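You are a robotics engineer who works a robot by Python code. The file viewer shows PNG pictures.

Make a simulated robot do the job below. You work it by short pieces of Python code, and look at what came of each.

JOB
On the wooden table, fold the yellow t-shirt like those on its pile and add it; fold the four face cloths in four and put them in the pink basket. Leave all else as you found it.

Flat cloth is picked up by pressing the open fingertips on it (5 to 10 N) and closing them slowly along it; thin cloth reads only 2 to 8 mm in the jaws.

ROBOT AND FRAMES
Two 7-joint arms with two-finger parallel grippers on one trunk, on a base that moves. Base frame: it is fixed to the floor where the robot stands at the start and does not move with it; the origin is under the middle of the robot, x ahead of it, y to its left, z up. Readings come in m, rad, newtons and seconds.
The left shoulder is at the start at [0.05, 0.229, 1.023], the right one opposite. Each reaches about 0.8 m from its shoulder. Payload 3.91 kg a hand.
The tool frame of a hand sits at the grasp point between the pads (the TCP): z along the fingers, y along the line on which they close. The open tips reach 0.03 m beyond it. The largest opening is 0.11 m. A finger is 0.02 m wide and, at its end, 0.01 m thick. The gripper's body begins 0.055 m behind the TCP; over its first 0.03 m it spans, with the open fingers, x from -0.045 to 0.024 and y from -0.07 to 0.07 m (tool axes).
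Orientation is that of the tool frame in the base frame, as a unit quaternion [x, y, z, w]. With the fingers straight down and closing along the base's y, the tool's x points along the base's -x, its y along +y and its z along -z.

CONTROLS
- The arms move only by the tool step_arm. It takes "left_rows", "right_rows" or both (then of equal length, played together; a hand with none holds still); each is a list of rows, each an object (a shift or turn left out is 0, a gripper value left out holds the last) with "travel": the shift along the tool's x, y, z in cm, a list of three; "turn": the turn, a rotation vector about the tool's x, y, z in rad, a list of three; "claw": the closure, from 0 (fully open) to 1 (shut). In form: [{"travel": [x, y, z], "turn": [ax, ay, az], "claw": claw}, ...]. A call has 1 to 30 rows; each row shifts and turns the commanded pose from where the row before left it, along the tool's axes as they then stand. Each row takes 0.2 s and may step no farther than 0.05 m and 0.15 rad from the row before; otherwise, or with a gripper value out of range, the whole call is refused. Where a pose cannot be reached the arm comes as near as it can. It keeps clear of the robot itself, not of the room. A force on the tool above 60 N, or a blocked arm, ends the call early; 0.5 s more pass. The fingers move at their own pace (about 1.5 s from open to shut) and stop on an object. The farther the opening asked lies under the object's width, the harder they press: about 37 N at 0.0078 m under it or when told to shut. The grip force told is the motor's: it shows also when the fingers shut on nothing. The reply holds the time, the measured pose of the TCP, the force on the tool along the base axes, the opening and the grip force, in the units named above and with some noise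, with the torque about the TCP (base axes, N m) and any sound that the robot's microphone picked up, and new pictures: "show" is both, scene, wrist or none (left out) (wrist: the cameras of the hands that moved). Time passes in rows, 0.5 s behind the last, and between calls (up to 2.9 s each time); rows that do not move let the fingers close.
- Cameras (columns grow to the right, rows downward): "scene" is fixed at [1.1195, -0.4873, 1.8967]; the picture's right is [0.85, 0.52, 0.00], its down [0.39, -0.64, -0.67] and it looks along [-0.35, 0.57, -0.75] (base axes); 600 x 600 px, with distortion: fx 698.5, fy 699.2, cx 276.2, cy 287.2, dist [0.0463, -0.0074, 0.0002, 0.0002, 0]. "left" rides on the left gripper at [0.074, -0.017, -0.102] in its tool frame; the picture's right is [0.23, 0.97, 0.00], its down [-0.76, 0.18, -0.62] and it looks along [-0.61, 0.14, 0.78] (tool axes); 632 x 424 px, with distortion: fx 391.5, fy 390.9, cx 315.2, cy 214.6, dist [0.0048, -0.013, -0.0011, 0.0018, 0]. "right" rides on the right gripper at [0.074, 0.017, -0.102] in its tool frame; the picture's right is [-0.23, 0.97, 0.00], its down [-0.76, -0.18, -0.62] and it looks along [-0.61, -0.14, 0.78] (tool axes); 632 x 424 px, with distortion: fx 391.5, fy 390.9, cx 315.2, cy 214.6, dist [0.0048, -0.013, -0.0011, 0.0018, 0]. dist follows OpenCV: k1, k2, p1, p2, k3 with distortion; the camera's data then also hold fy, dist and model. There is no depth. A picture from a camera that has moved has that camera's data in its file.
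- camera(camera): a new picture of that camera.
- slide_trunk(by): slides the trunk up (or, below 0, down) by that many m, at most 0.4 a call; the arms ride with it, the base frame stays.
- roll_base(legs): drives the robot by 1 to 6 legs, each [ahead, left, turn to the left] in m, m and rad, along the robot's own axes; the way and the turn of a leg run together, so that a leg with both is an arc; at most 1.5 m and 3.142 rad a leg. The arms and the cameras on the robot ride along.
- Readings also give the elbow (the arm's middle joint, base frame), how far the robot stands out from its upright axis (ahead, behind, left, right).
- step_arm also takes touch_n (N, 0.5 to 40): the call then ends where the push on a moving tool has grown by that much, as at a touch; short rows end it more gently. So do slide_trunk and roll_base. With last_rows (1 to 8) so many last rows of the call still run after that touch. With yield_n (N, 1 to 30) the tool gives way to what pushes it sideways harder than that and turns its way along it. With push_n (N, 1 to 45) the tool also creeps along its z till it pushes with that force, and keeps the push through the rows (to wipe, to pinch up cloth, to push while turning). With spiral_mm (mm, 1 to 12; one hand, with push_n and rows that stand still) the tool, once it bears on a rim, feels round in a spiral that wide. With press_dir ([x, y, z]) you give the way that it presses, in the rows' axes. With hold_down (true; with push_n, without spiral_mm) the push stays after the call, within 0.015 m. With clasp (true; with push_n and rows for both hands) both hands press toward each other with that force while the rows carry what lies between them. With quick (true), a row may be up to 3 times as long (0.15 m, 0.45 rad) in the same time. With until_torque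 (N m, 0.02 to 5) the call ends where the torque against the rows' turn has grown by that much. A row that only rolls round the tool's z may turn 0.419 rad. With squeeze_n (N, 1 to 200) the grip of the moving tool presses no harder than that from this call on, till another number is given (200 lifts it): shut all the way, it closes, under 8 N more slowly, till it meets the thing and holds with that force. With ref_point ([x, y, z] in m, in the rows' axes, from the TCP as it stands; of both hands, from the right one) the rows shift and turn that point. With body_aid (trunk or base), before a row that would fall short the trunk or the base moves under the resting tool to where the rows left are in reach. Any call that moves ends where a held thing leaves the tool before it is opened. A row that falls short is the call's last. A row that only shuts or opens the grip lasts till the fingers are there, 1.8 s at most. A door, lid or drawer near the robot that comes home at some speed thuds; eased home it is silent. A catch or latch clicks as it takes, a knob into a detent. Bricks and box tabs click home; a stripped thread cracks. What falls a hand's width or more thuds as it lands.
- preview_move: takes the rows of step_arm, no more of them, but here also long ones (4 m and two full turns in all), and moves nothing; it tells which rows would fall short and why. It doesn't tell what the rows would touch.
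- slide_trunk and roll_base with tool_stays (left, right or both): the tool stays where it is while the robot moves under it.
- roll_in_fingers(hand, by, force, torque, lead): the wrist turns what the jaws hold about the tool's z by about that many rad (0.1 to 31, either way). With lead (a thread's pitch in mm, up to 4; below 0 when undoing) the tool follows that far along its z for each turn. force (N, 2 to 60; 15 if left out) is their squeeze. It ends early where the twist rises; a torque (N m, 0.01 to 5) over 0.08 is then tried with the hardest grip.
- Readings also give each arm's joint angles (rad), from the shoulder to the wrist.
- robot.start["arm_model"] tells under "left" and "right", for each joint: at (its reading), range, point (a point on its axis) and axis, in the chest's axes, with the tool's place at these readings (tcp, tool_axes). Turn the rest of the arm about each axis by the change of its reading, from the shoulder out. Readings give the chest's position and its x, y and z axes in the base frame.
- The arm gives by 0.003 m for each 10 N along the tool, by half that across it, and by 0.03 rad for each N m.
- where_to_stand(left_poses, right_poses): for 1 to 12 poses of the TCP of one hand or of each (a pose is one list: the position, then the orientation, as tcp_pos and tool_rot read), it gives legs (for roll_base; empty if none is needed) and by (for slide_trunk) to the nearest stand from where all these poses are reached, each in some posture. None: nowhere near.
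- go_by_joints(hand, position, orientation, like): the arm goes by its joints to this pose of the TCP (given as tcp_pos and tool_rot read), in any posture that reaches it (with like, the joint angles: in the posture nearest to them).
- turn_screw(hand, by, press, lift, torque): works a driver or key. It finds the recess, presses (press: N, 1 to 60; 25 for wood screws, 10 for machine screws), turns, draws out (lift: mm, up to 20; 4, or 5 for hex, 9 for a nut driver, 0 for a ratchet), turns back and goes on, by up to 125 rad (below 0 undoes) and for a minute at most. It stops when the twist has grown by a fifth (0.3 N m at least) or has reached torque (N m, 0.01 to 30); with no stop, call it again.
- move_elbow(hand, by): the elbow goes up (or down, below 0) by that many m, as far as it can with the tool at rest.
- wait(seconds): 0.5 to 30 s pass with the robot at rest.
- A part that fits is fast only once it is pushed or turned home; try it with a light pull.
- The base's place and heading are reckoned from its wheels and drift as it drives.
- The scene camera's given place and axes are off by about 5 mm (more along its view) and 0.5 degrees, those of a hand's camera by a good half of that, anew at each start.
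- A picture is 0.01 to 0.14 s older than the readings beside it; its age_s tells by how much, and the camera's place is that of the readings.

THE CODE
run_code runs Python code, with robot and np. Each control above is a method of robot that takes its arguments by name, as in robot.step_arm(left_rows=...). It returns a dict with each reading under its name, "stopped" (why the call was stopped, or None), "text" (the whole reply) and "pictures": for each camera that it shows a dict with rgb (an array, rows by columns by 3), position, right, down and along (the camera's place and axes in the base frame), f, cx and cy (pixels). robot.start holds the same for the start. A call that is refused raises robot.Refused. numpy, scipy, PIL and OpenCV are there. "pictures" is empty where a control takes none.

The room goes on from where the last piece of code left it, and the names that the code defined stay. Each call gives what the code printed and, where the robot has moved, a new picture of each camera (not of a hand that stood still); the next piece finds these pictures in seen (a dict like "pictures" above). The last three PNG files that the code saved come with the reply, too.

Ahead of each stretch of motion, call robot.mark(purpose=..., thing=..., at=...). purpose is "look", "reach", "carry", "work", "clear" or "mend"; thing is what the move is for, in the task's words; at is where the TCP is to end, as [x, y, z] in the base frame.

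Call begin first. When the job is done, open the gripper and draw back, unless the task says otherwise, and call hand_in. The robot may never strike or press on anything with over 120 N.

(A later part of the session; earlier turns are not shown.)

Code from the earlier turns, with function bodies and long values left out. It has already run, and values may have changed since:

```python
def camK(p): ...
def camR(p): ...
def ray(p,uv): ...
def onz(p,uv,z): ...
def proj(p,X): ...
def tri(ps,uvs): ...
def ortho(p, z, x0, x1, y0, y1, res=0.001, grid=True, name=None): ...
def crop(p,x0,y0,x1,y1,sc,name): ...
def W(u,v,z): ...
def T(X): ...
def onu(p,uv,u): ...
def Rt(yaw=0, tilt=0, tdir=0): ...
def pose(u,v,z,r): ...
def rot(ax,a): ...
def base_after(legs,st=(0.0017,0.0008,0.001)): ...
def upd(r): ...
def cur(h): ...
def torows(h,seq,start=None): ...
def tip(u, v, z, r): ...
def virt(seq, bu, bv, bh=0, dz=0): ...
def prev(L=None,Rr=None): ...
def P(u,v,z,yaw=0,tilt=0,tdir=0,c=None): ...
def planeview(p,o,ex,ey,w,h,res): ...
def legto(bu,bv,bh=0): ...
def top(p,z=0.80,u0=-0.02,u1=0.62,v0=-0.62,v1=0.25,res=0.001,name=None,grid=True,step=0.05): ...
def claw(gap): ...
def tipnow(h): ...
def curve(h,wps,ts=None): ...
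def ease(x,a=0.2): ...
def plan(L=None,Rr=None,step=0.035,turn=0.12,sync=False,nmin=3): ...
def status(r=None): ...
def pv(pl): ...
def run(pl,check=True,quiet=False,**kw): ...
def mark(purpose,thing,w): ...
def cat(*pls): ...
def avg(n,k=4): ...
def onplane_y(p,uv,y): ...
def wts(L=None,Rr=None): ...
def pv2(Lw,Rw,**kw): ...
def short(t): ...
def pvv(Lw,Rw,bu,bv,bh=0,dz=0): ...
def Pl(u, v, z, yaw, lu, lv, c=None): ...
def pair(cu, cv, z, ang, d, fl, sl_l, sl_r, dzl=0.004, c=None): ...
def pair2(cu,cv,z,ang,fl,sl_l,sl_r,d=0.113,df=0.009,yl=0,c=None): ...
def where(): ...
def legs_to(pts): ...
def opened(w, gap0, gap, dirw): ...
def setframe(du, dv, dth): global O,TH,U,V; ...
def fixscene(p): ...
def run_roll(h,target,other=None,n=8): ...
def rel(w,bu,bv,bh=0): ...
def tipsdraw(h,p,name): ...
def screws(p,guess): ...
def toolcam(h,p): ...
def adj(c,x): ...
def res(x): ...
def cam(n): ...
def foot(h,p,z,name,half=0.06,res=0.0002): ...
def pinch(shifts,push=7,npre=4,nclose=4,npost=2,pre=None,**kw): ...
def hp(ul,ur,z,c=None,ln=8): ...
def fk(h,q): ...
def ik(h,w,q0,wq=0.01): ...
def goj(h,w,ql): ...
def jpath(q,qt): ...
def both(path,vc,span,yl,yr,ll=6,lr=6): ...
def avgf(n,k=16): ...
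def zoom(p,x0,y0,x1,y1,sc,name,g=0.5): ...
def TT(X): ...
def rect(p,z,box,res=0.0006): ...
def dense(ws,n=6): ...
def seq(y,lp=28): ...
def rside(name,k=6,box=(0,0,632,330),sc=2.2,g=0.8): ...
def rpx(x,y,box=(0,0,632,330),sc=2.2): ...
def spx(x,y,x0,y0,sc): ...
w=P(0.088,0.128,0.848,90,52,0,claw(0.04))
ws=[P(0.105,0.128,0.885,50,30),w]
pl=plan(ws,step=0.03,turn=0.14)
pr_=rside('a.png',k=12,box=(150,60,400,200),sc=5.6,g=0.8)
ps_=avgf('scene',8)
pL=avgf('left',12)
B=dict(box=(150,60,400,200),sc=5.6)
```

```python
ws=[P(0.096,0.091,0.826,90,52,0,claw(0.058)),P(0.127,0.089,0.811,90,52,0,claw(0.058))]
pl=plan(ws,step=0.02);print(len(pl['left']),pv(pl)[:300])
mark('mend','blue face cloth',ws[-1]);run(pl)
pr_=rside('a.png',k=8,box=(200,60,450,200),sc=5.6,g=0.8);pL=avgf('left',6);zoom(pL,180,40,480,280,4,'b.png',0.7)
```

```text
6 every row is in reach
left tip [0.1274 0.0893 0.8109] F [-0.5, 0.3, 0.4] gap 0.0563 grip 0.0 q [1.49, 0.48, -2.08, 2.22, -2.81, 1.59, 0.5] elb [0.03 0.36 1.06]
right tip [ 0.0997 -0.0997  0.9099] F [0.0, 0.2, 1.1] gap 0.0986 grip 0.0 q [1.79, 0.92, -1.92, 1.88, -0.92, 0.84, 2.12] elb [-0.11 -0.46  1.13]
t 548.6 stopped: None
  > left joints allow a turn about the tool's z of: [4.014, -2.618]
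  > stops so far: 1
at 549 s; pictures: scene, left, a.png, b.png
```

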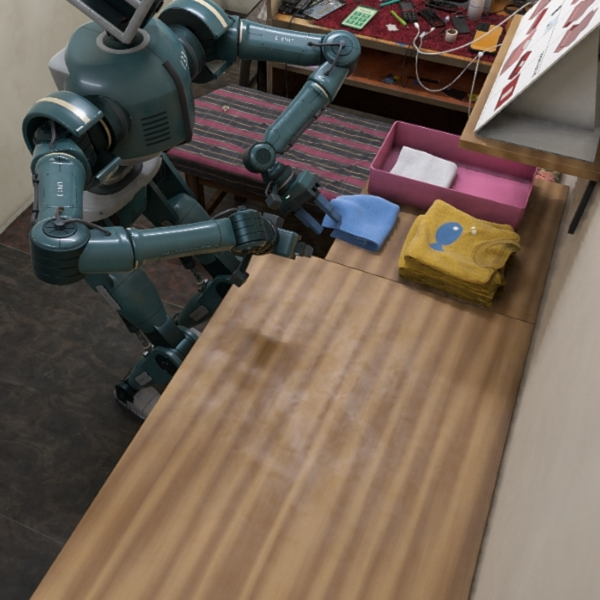

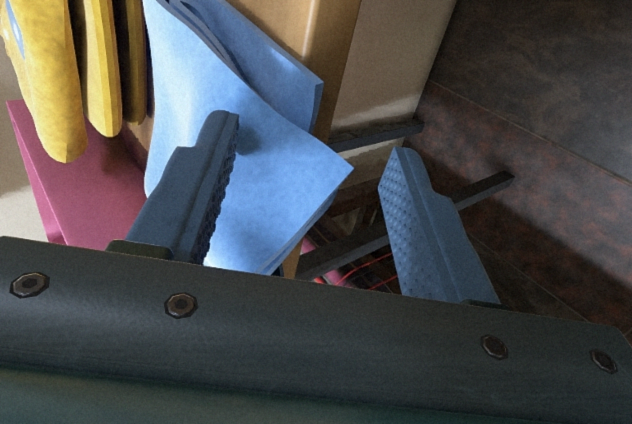

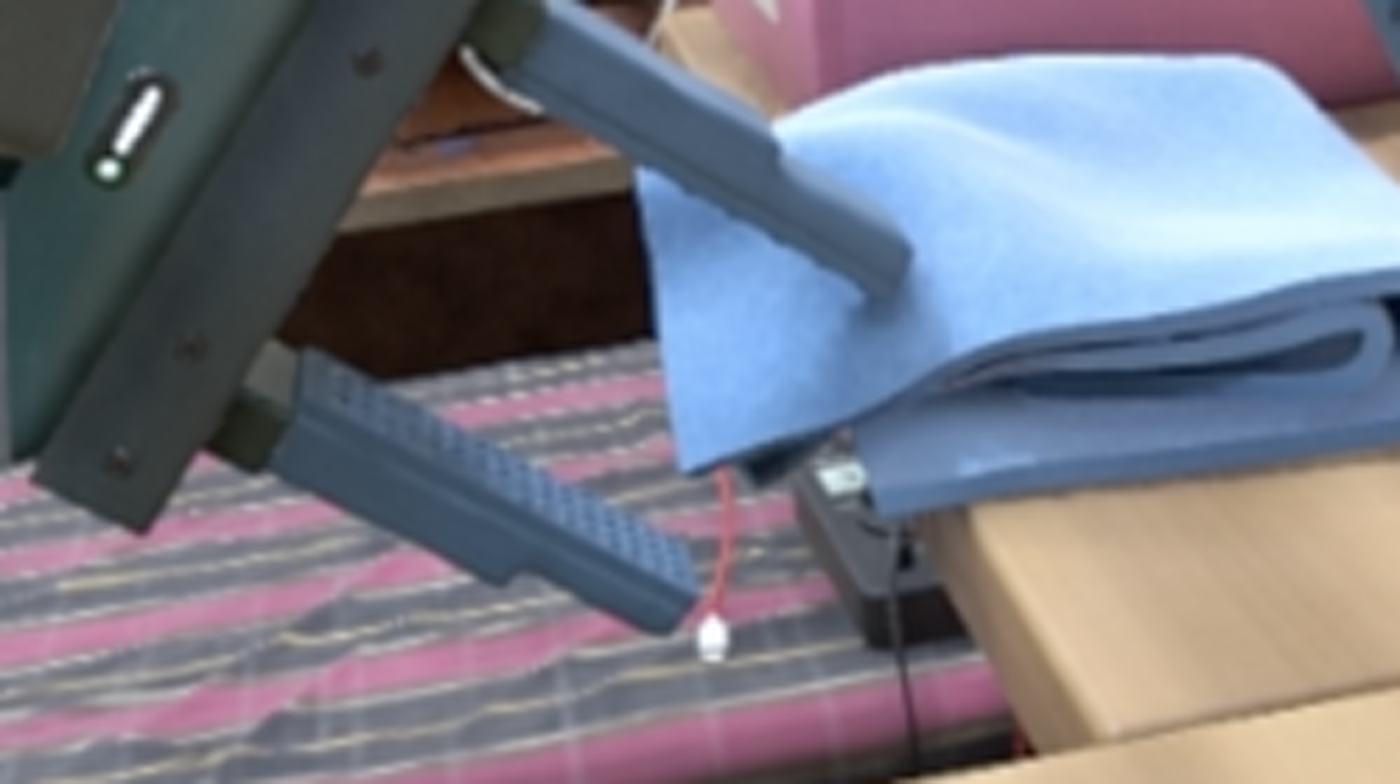

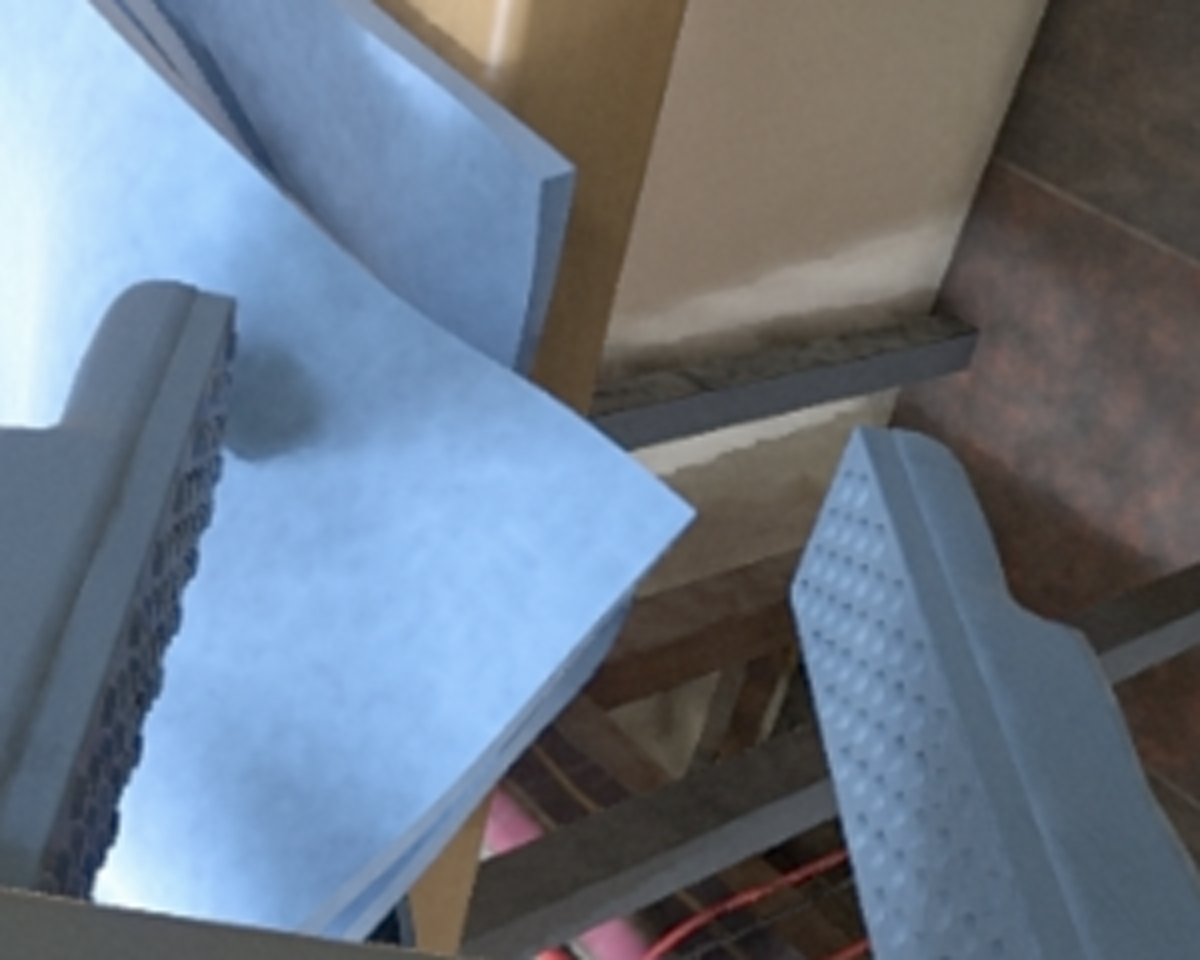

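```python
rows={'left':[P(0.133,0.089,0.807,90,52,0,claw(0.056)),P(0.133,0.089,0.813,90,52,0,claw(0.046)),P(0.132,0.089,0.818,90,52,0,claw(0.034)),P(0.132,0.089,0.821,90,52,0,claw(0.022)),P(0.132,0.089,0.822,90,52,0,claw(0.012)),P(0.132,0.089,0.822,90,52,0,1.0),P(0.132,0.089,0.822,90,52,0,1.0),P(0.132,0.089,0.822,90,52,0,1.0)]}
run(rows,squeeze_n=16)
pr_=rside('a.png',k=8,box=(200,60,450,200),sc=5.6,g=0.8);pL=avgf('left',6);zoom(pL,180,40,480,280,4,'b.png',0.7)
```

```text
left tip [0.1316 0.0886 0.822 ] F [-0.7, 0.4, 0.4] gap 0.0038 grip 17.4 q [1.52, 0.5, -2.06, 2.23, -2.8, 1.57, 0.48] elb [0.03 0.36 1.07]
right tip [ 0.0997 -0.0997  0.9099] F [0.0, 0.2, 1.1] gap 0.0986 grip 0.1 q [1.79, 0.92, -1.92, 1.88, -0.92, 0.84, 2.12] elb [-0.11 -0.46  1.13]
t 555.7 stopped: None
  > left joints allow a turn about the tool's z of: [4.014, -2.618]
  > stops so far: 1
at 556 s; pictures: scene, left, a.png, b.png
```

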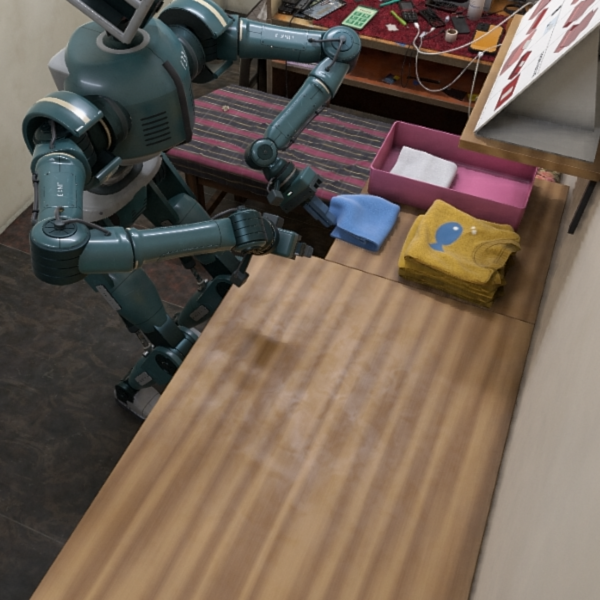

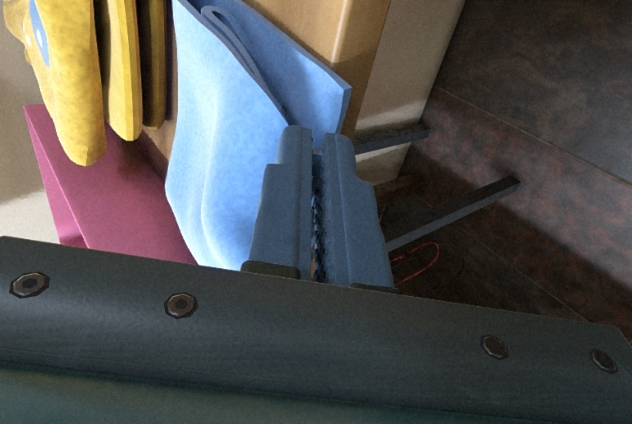

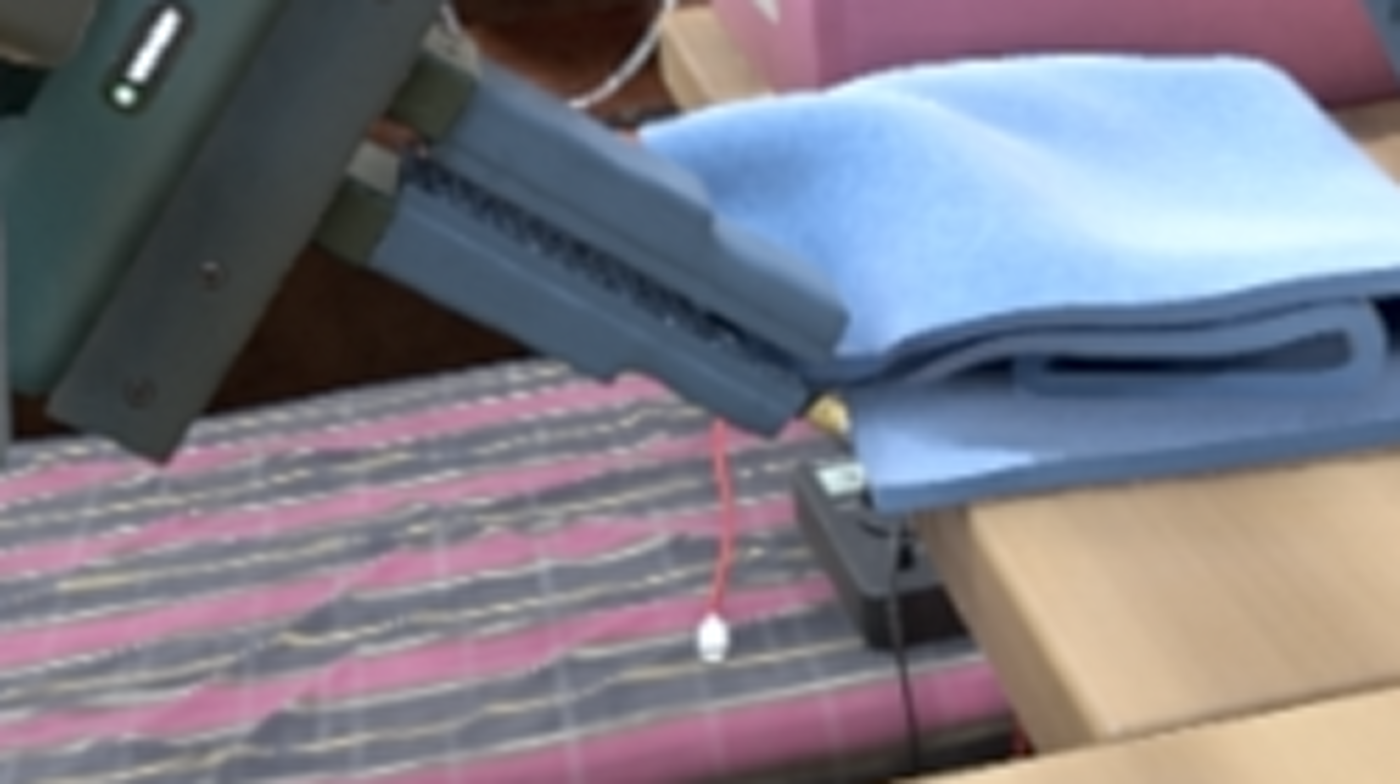

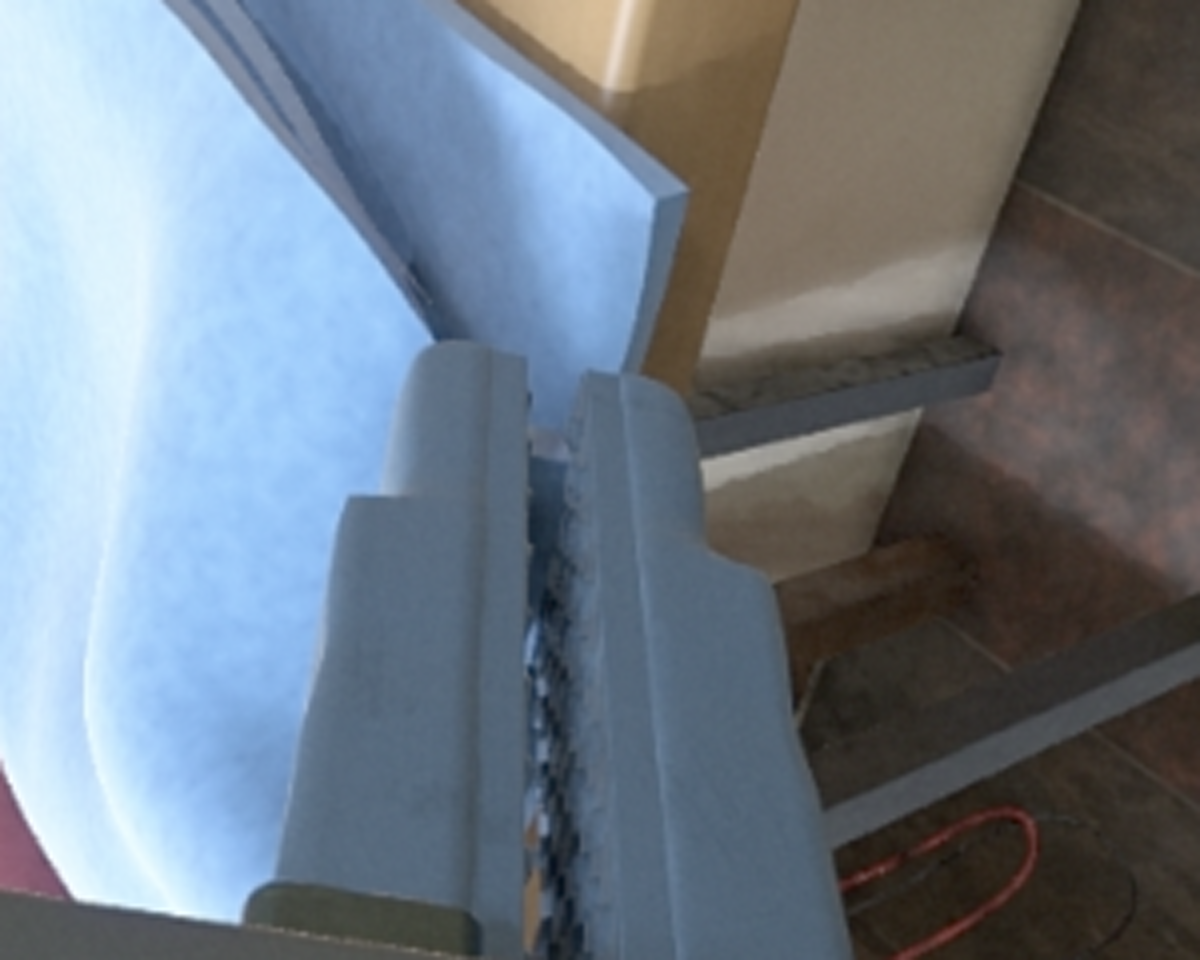

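```python
ws=[P(0.13,0.095,0.87,92,46),P(0.125,0.115,0.93,100,38)]
pl=plan(ws,step=0.025);print(len(pl['left']),pv(pl)[:300])
mark('mend','blue face cloth',ws[-1]);run(pl)
pr_=rside('a.png',k=8,box=(150,60,450,300),sc=4.5,g=0.8);ps_=avgf('scene',8);zoom(ps_,290,130,470,300,5,'b.png',0.8)
```

```text
6 every row is in reach
left tip [0.1246 0.1155 0.9299] F [-0.1, 0.1, 0.0] gap 0.0037 grip 15.9 q [1.75, 0.7, -1.73, 2.31, -2.15, 1.53, 0.33] elb [-0.    0.41  1.14]
right tip [ 0.0997 -0.0997  0.9098] F [-0.1, 0.2, 1.0] gap 0.0986 grip 0.0 q [1.78, 0.92, -1.92, 1.88, -0.92, 0.84, 2.12] elb [-0.11 -0.46  1.13]
t 557.3 stopped: None
  > left joints allow a turn about the tool's z of: [3.665, -3.142]
  > stops so far: 1
at 558 s; pictures: scene, left, a.png, b.png
```

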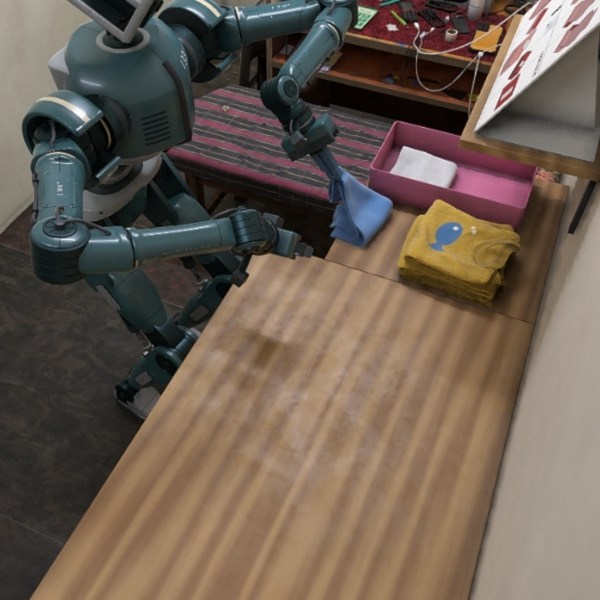

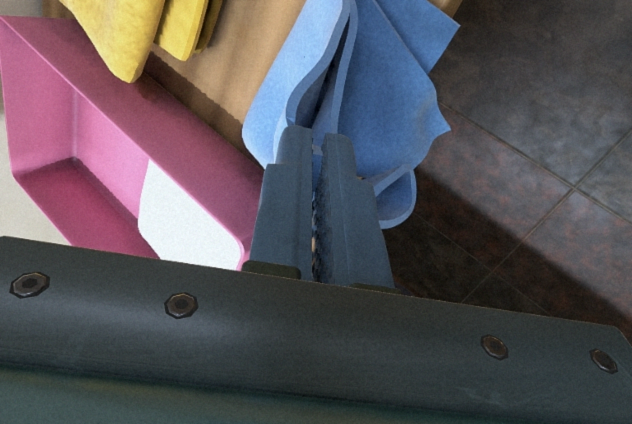

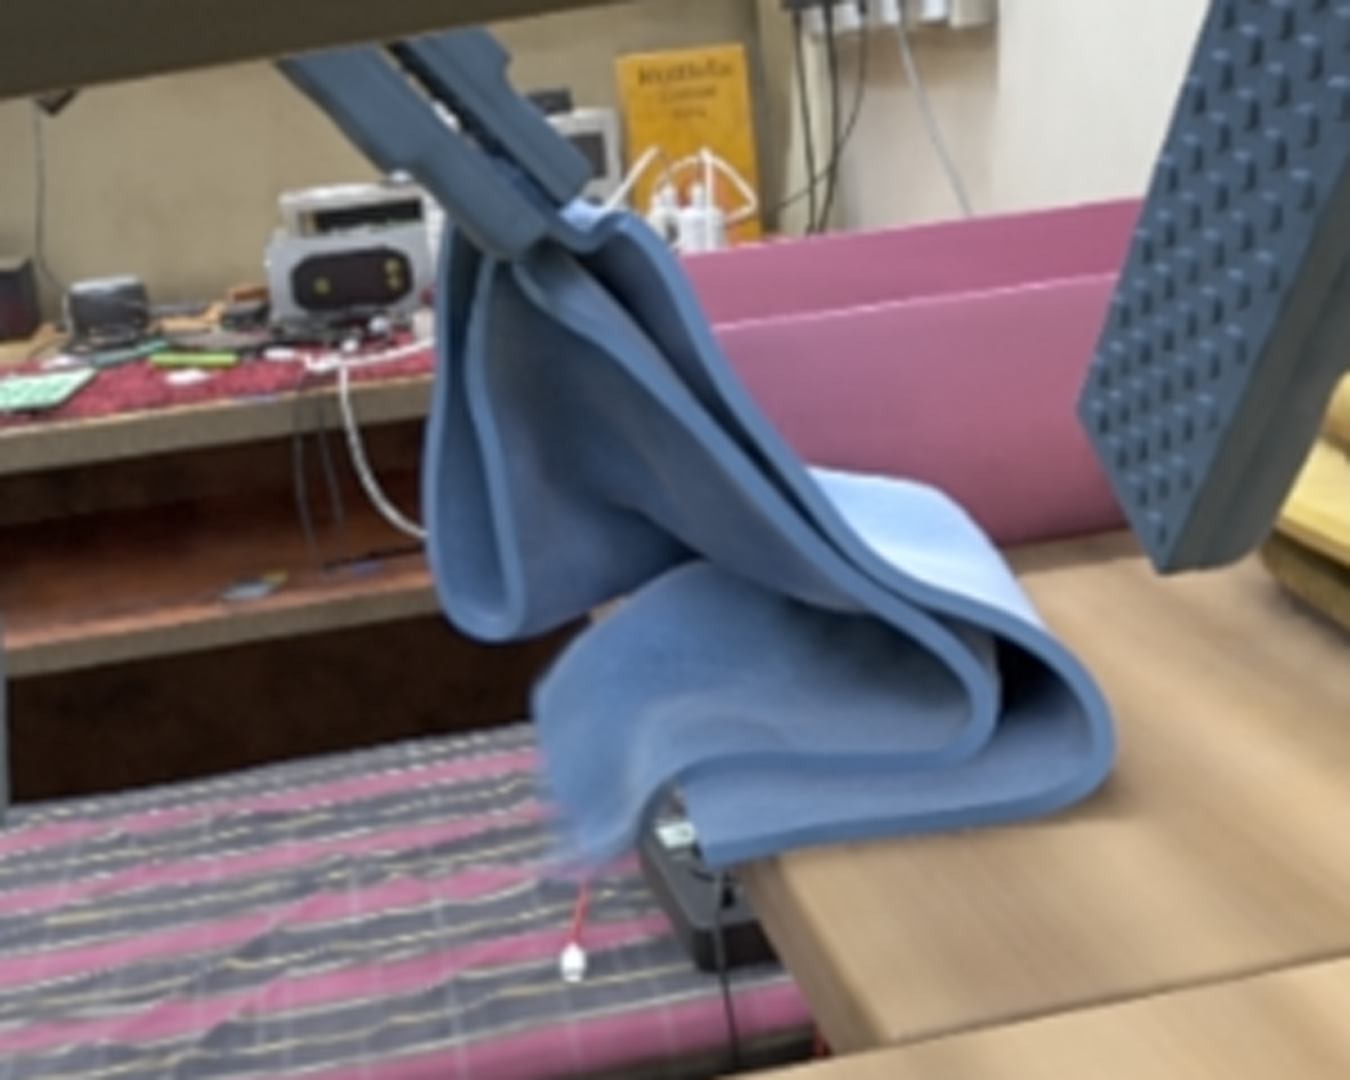

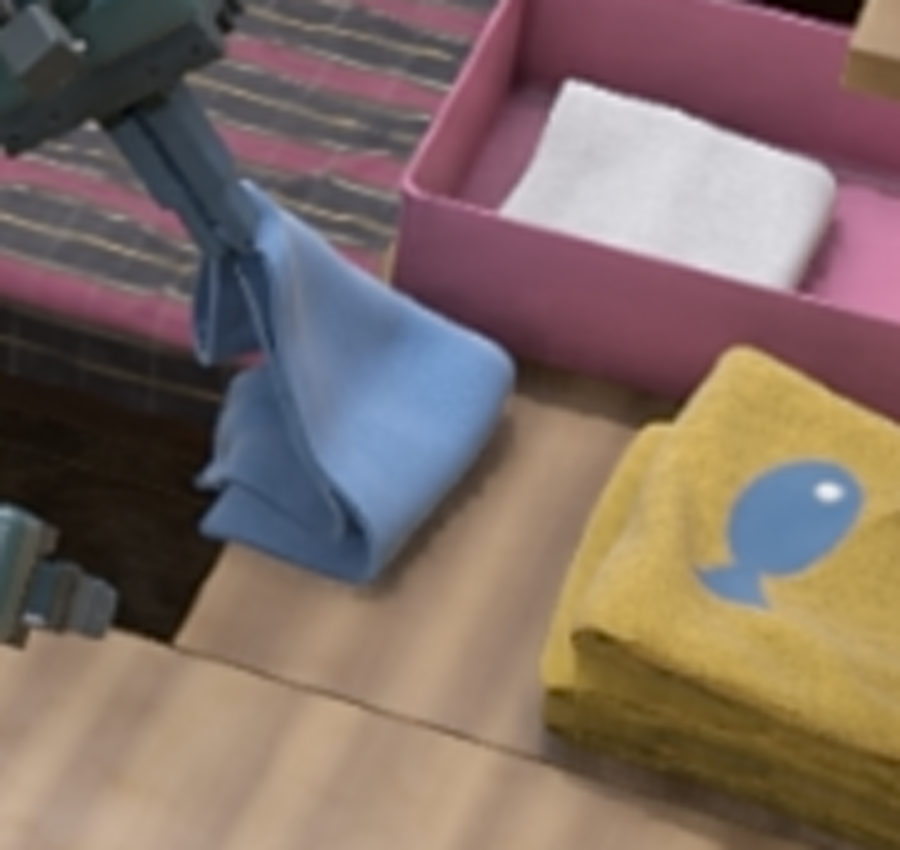

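```python
B=dict(box=(150,60,450,300),sc=4.5)
pr_=rside('a.png',k=8,g=0.8,**B);ps_=avgf('scene',12);zoom(ps_,310,160,410,260,9,'b.png',0.8);pL=avgf('left',6);zoom(pL,220,0,480,250,4,'c.png',0.7)
```

```text
at 558 s; pictures: a.png, b.png, c.png
```

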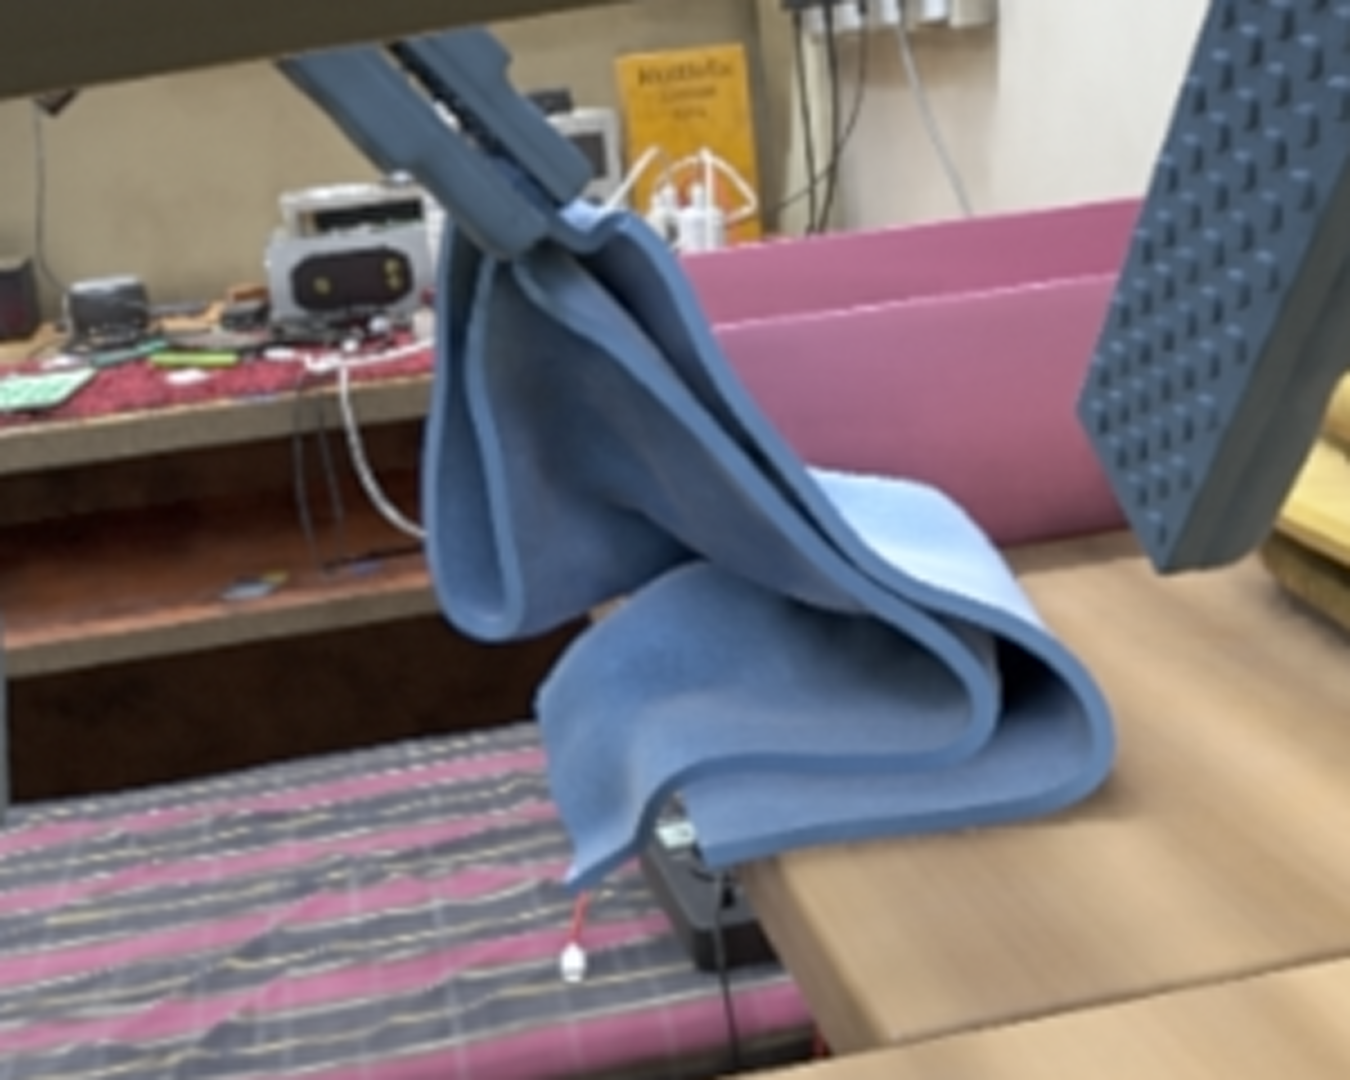

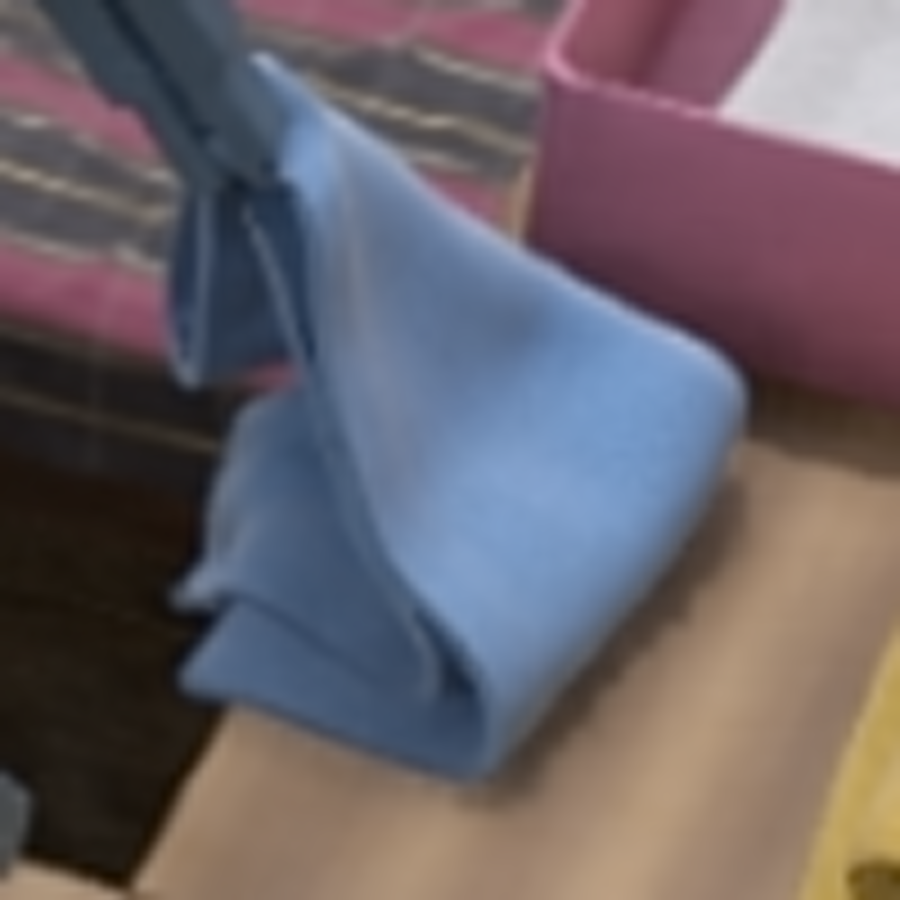

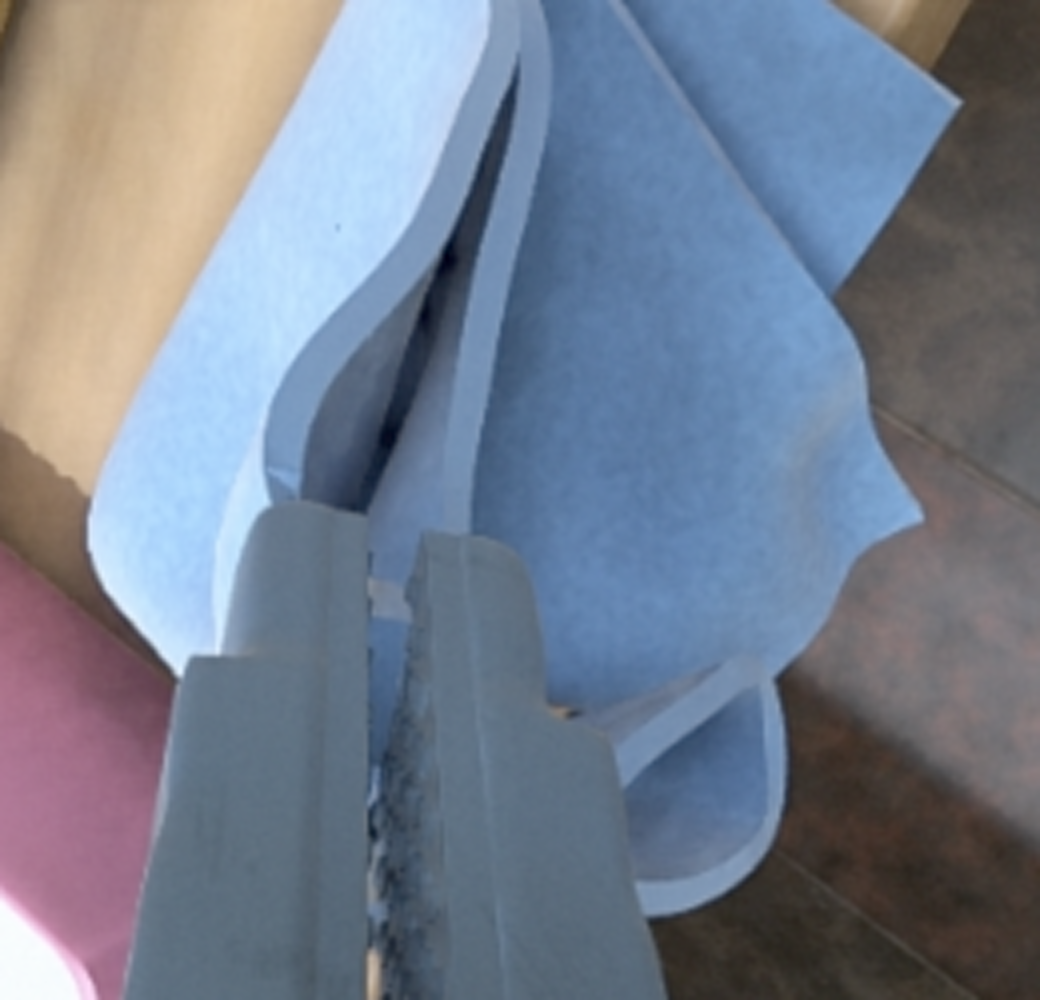

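```python
for nm,a,b in[('corner3',rpx(570,884,**B),spx(922,520,220,0,4)),('corner4',rpx(704,858,**B),spx(960,102,220,0,4)),('top crease loop',rpx(480,638,**B),spx(770,665,220,0,4)),('l3 edge at l4 end',rpx(672,775,**B),spx(835,300,220,0,4))]:
    X,e=tri([pr_,pL],[a,b]);print(nm,TT(X),e)
for nm,a,b in[('corner3',rpx(570,884,**B),spx(174,602,310,160,9)),('top crease loop',rpx(480,638,**B),spx(190,385,310,160,9)),('l3 far',rpx(538,700,**B),spx(240,410,310,160,9))]:
    X,e=tri([pr_,ps_],[a,b]);print(nm,TT(X),e)
top(ps_,z=0.812,u0=0.06,u1=0.30,v0=0.02,v1=0.28,res=0.0003,name='a.png',step=0.02)
```

```text
corner3 [0.1136 0.1218 0.7763] [array([-0.1,  0. ]), array([0.1, 0.1])]
corner4 [0.1368 0.0638 0.805 ] [array([-1.8,  0.8]), array([2.6, 1.5])]
top crease loop [0.1055 0.135  0.8336] [array([-4. ,  1.5]), array([6.3, 3.8])]
l3 edge at l4 end [0.1363 0.0933 0.8103] [array([-1.1,  0.5]), array([1.6, 1. ])]
corner3 [0.1136 0.1271 0.7741] [array([0.4, 0.3]), array([0.1, 0.2])]
top crease loop [0.1035 0.1531 0.8259] [array([-1.4, -0.6]), array([-0.4, -0.5])]
l3 far [0.1142 0.1709 0.8037] [array([1.1, 0.6]), array([0.4, 0.5])]
at 558 s; pictures: a.png
```

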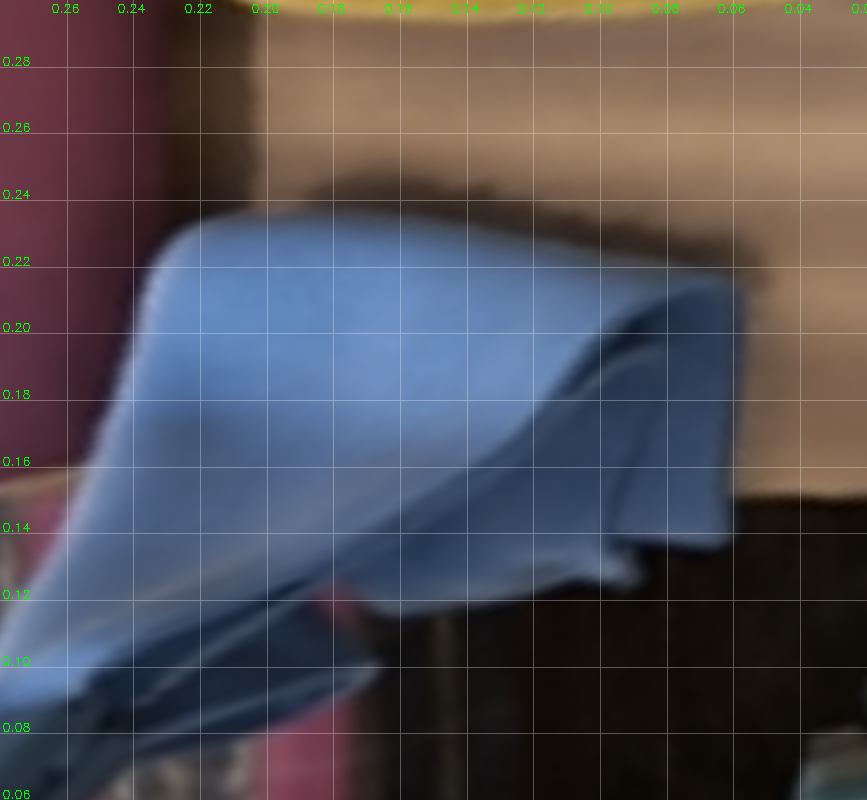

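```python
ws=[P(0.115,0.105,1.0,95,30),P(0.09,0.095,1.065,90,22)]
pl=plan(ws,step=0.025);print(len(pl['left']),pv(pl)[:300])
mark('mend','blue face cloth',ws[-1]);run(pl)
B=dict(box=(200,40,450,300),sc=4)
pr_=rside('a.png',k=6,g=0.8,**B);ps_=avgf('scene',8);zoom(ps_,290,110,400,260,7,'b.png',0.8)
```

```text
8 every row is in reach
left tip [0.0909 0.0948 1.0661] F [-0.3, 0.0, -0.2] gap 0.0037 grip 16.1 q [2.01, 0.6, -1.45, 2.03, -1.46, 1.72, -0.07] elb [-0.01  0.39  1.21]
right tip [ 0.0997 -0.0997  0.9099] F [-0.1, 0.2, 1.0] gap 0.0986 grip 0.0 q [1.78, 0.92, -1.92, 1.88, -0.92, 0.84, 2.12] elb [-0.11 -0.46  1.13]
t 559.7 stopped: None
  > left joints allow a turn about the tool's z of: [2.793, -3.142]
  > stops so far: 1
at 562 s; pictures: scene, left, a.png, b.png
```

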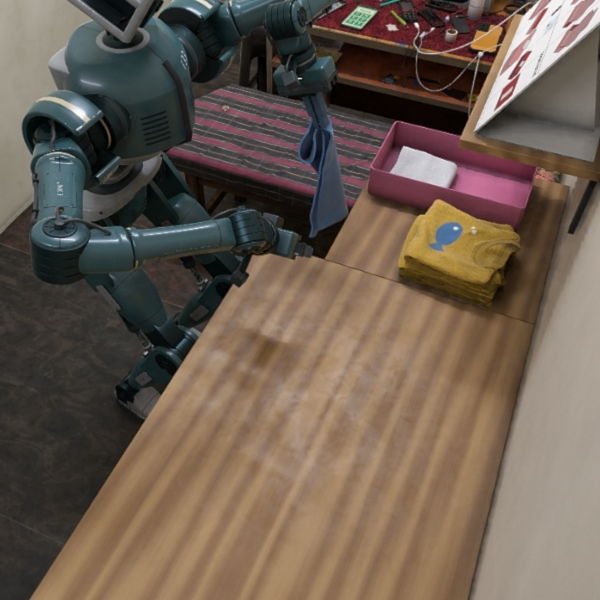

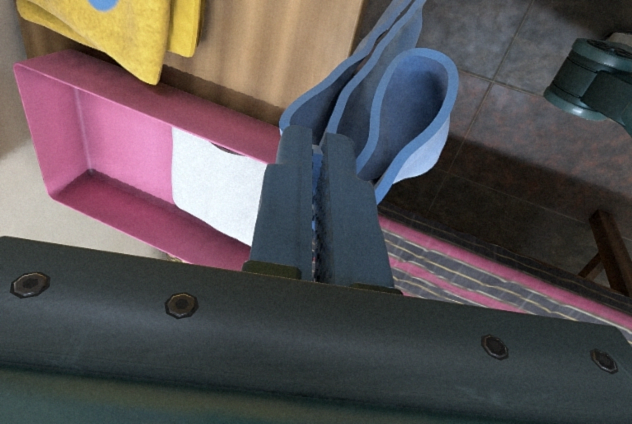

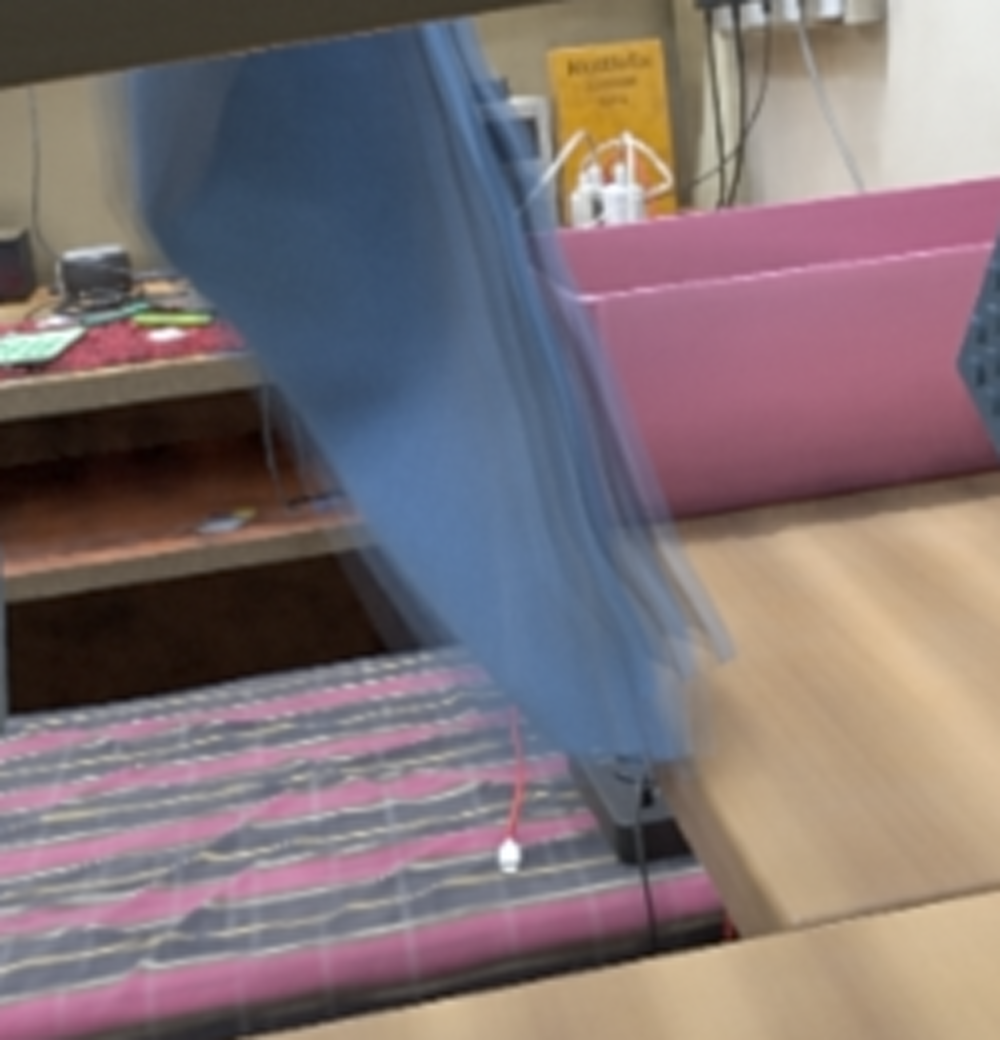

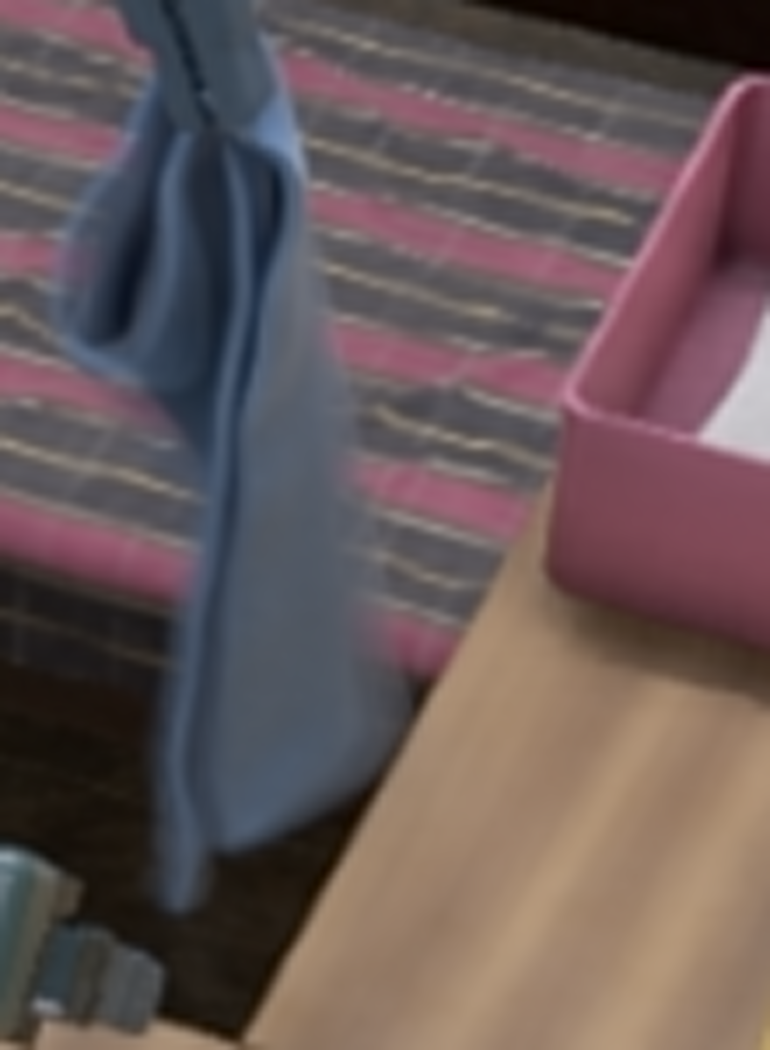

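```python
pr_=rside('a.png',k=4,g=0.8,**B);ps_=avgf('scene',6);zoom(ps_,290,110,400,260,7,'b.png',0.8)
```

```text
at 566 s; pictures: a.png, b.png
```

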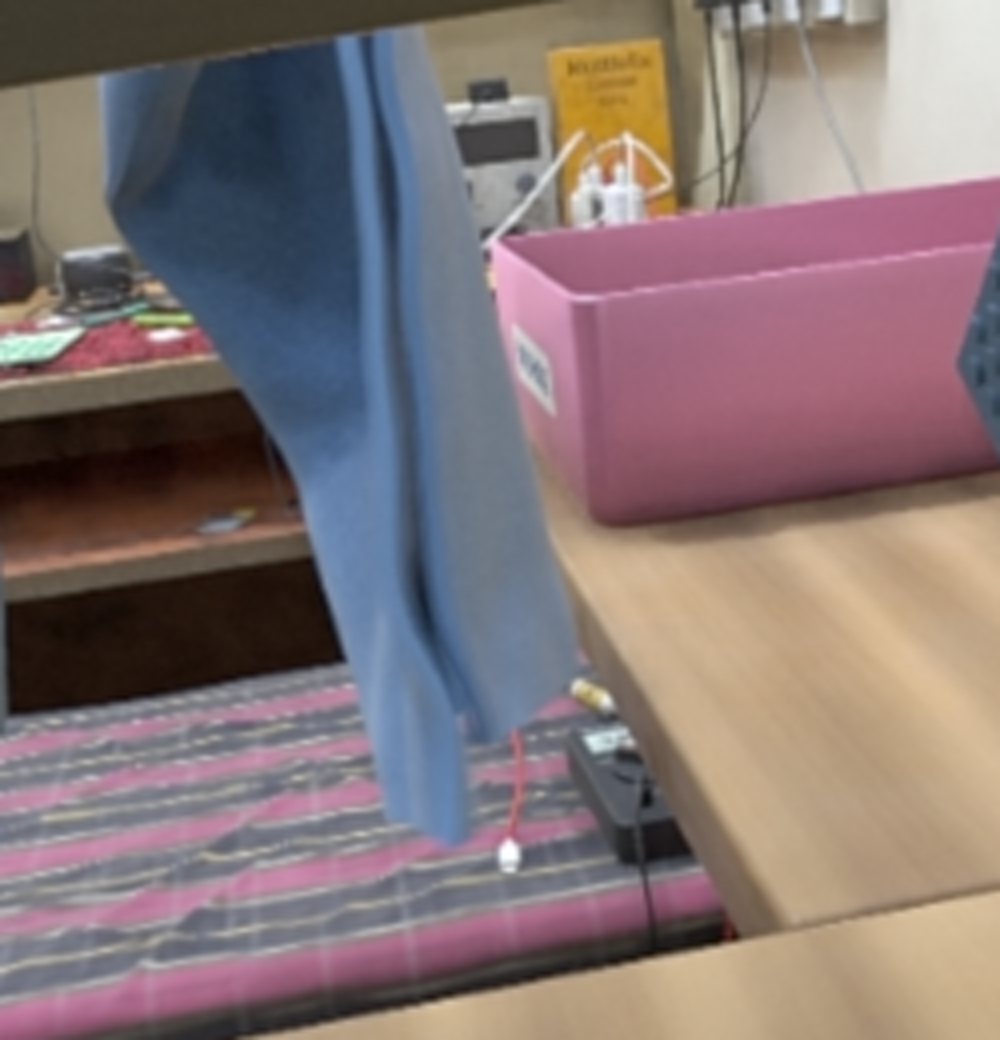

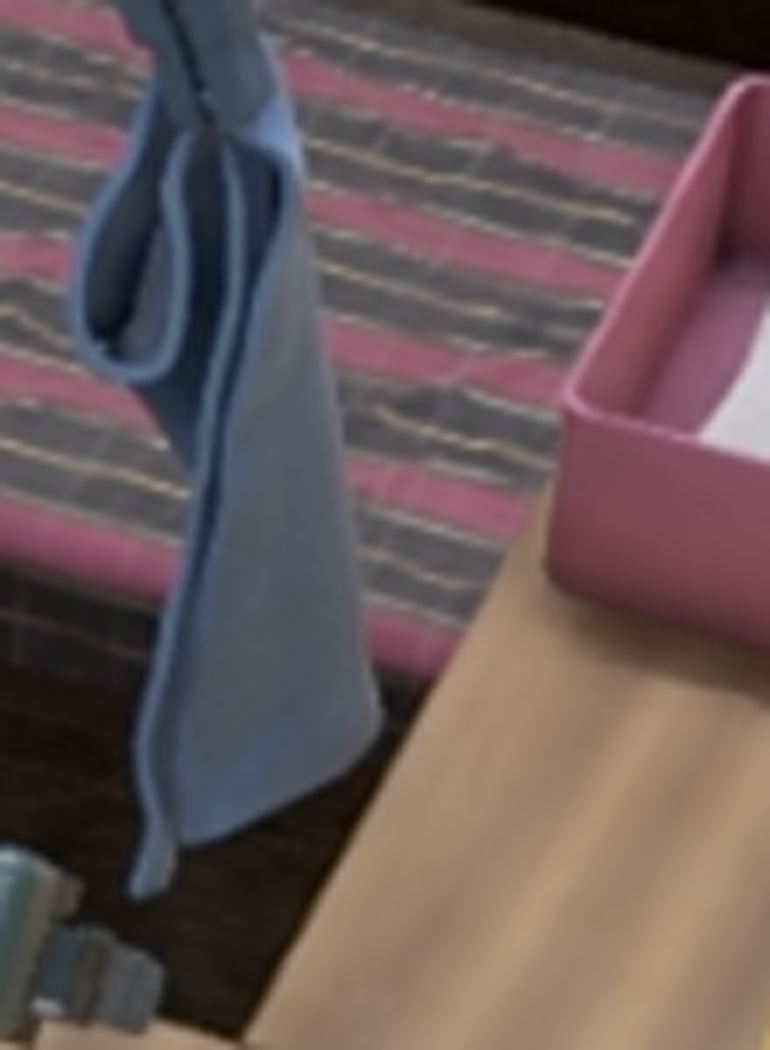

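```python
for nm,a,b in[('corner3',rpx(458,846,**B),spx(138,897,290,110,7)),('corner4',rpx(482,742,**B),spx(183,846,290,110,7)),('crease low',rpx(580,668,**B),spx(382,728,290,110,7)),('crease top',rpx(110,205,**B),spx(128,382,290,110,7))]:
    X,e=tri([pr_,ps_],[a,b]);print(nm,TT(X),e)
```

```text
corner3 [0.0956 0.0469 0.8018] [array([0.7, 0.5]), array([0.2, 0.3])]
corner4 [0.1045 0.0607 0.8164] [array([-0.,  0.]), array([0., 0.])]
crease low [0.1388 0.1631 0.79  ] [array([2.7, 1.8]), array([0.8, 1.3])]
crease top [0.0444 0.136  0.932 ] [array([-7.4, -1.3]), array([-2.8, -1.3])]
at 566 s; pictures: none, as the robot has not moved
```

```python
ws=[P(0.10,0.103,1.005,90,18),P(0.15,0.098,0.962,90,12),P(0.222,0.085,0.945,90,8)]
pl=plan(ws,step=0.02);print(len(pl['left']),pv(pl)[:300])
mark('mend','blue face cloth',ws[-1]);run(pl)
B=dict(box=(150,60,450,300),sc=4.5)
pr_=rside('a.png',k=4,g=0.8,**B);ps_=avgf('scene',6);zoom(ps_,310,150,420,260,8,'b.png',0.8)
```

```text
15 every row is in reach
left tip [0.2219 0.0844 0.944 ] F [-0.7, 0.0, -0.4] gap 0.0035 grip 15.6 q [1.73, 0.44, -1.6, 1.44, -1.56, 1.56, -0.5] elb [0.03 0.34 1.14]
right tip [ 0.0997 -0.0997  0.9099] F [0.1, 0.2, 1.0] gap 0.0986 grip 0.1 q [1.79, 0.92, -1.92, 1.88, -0.92, 0.84, 2.12] elb [-0.11 -0.46  1.13]
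t 568.9 stopped: None
  > left joints allow a turn about the tool's z of: [2.443, -3.491]
  > stops so far: 1
at 570 s; pictures: scene, left, a.png, b.png
```

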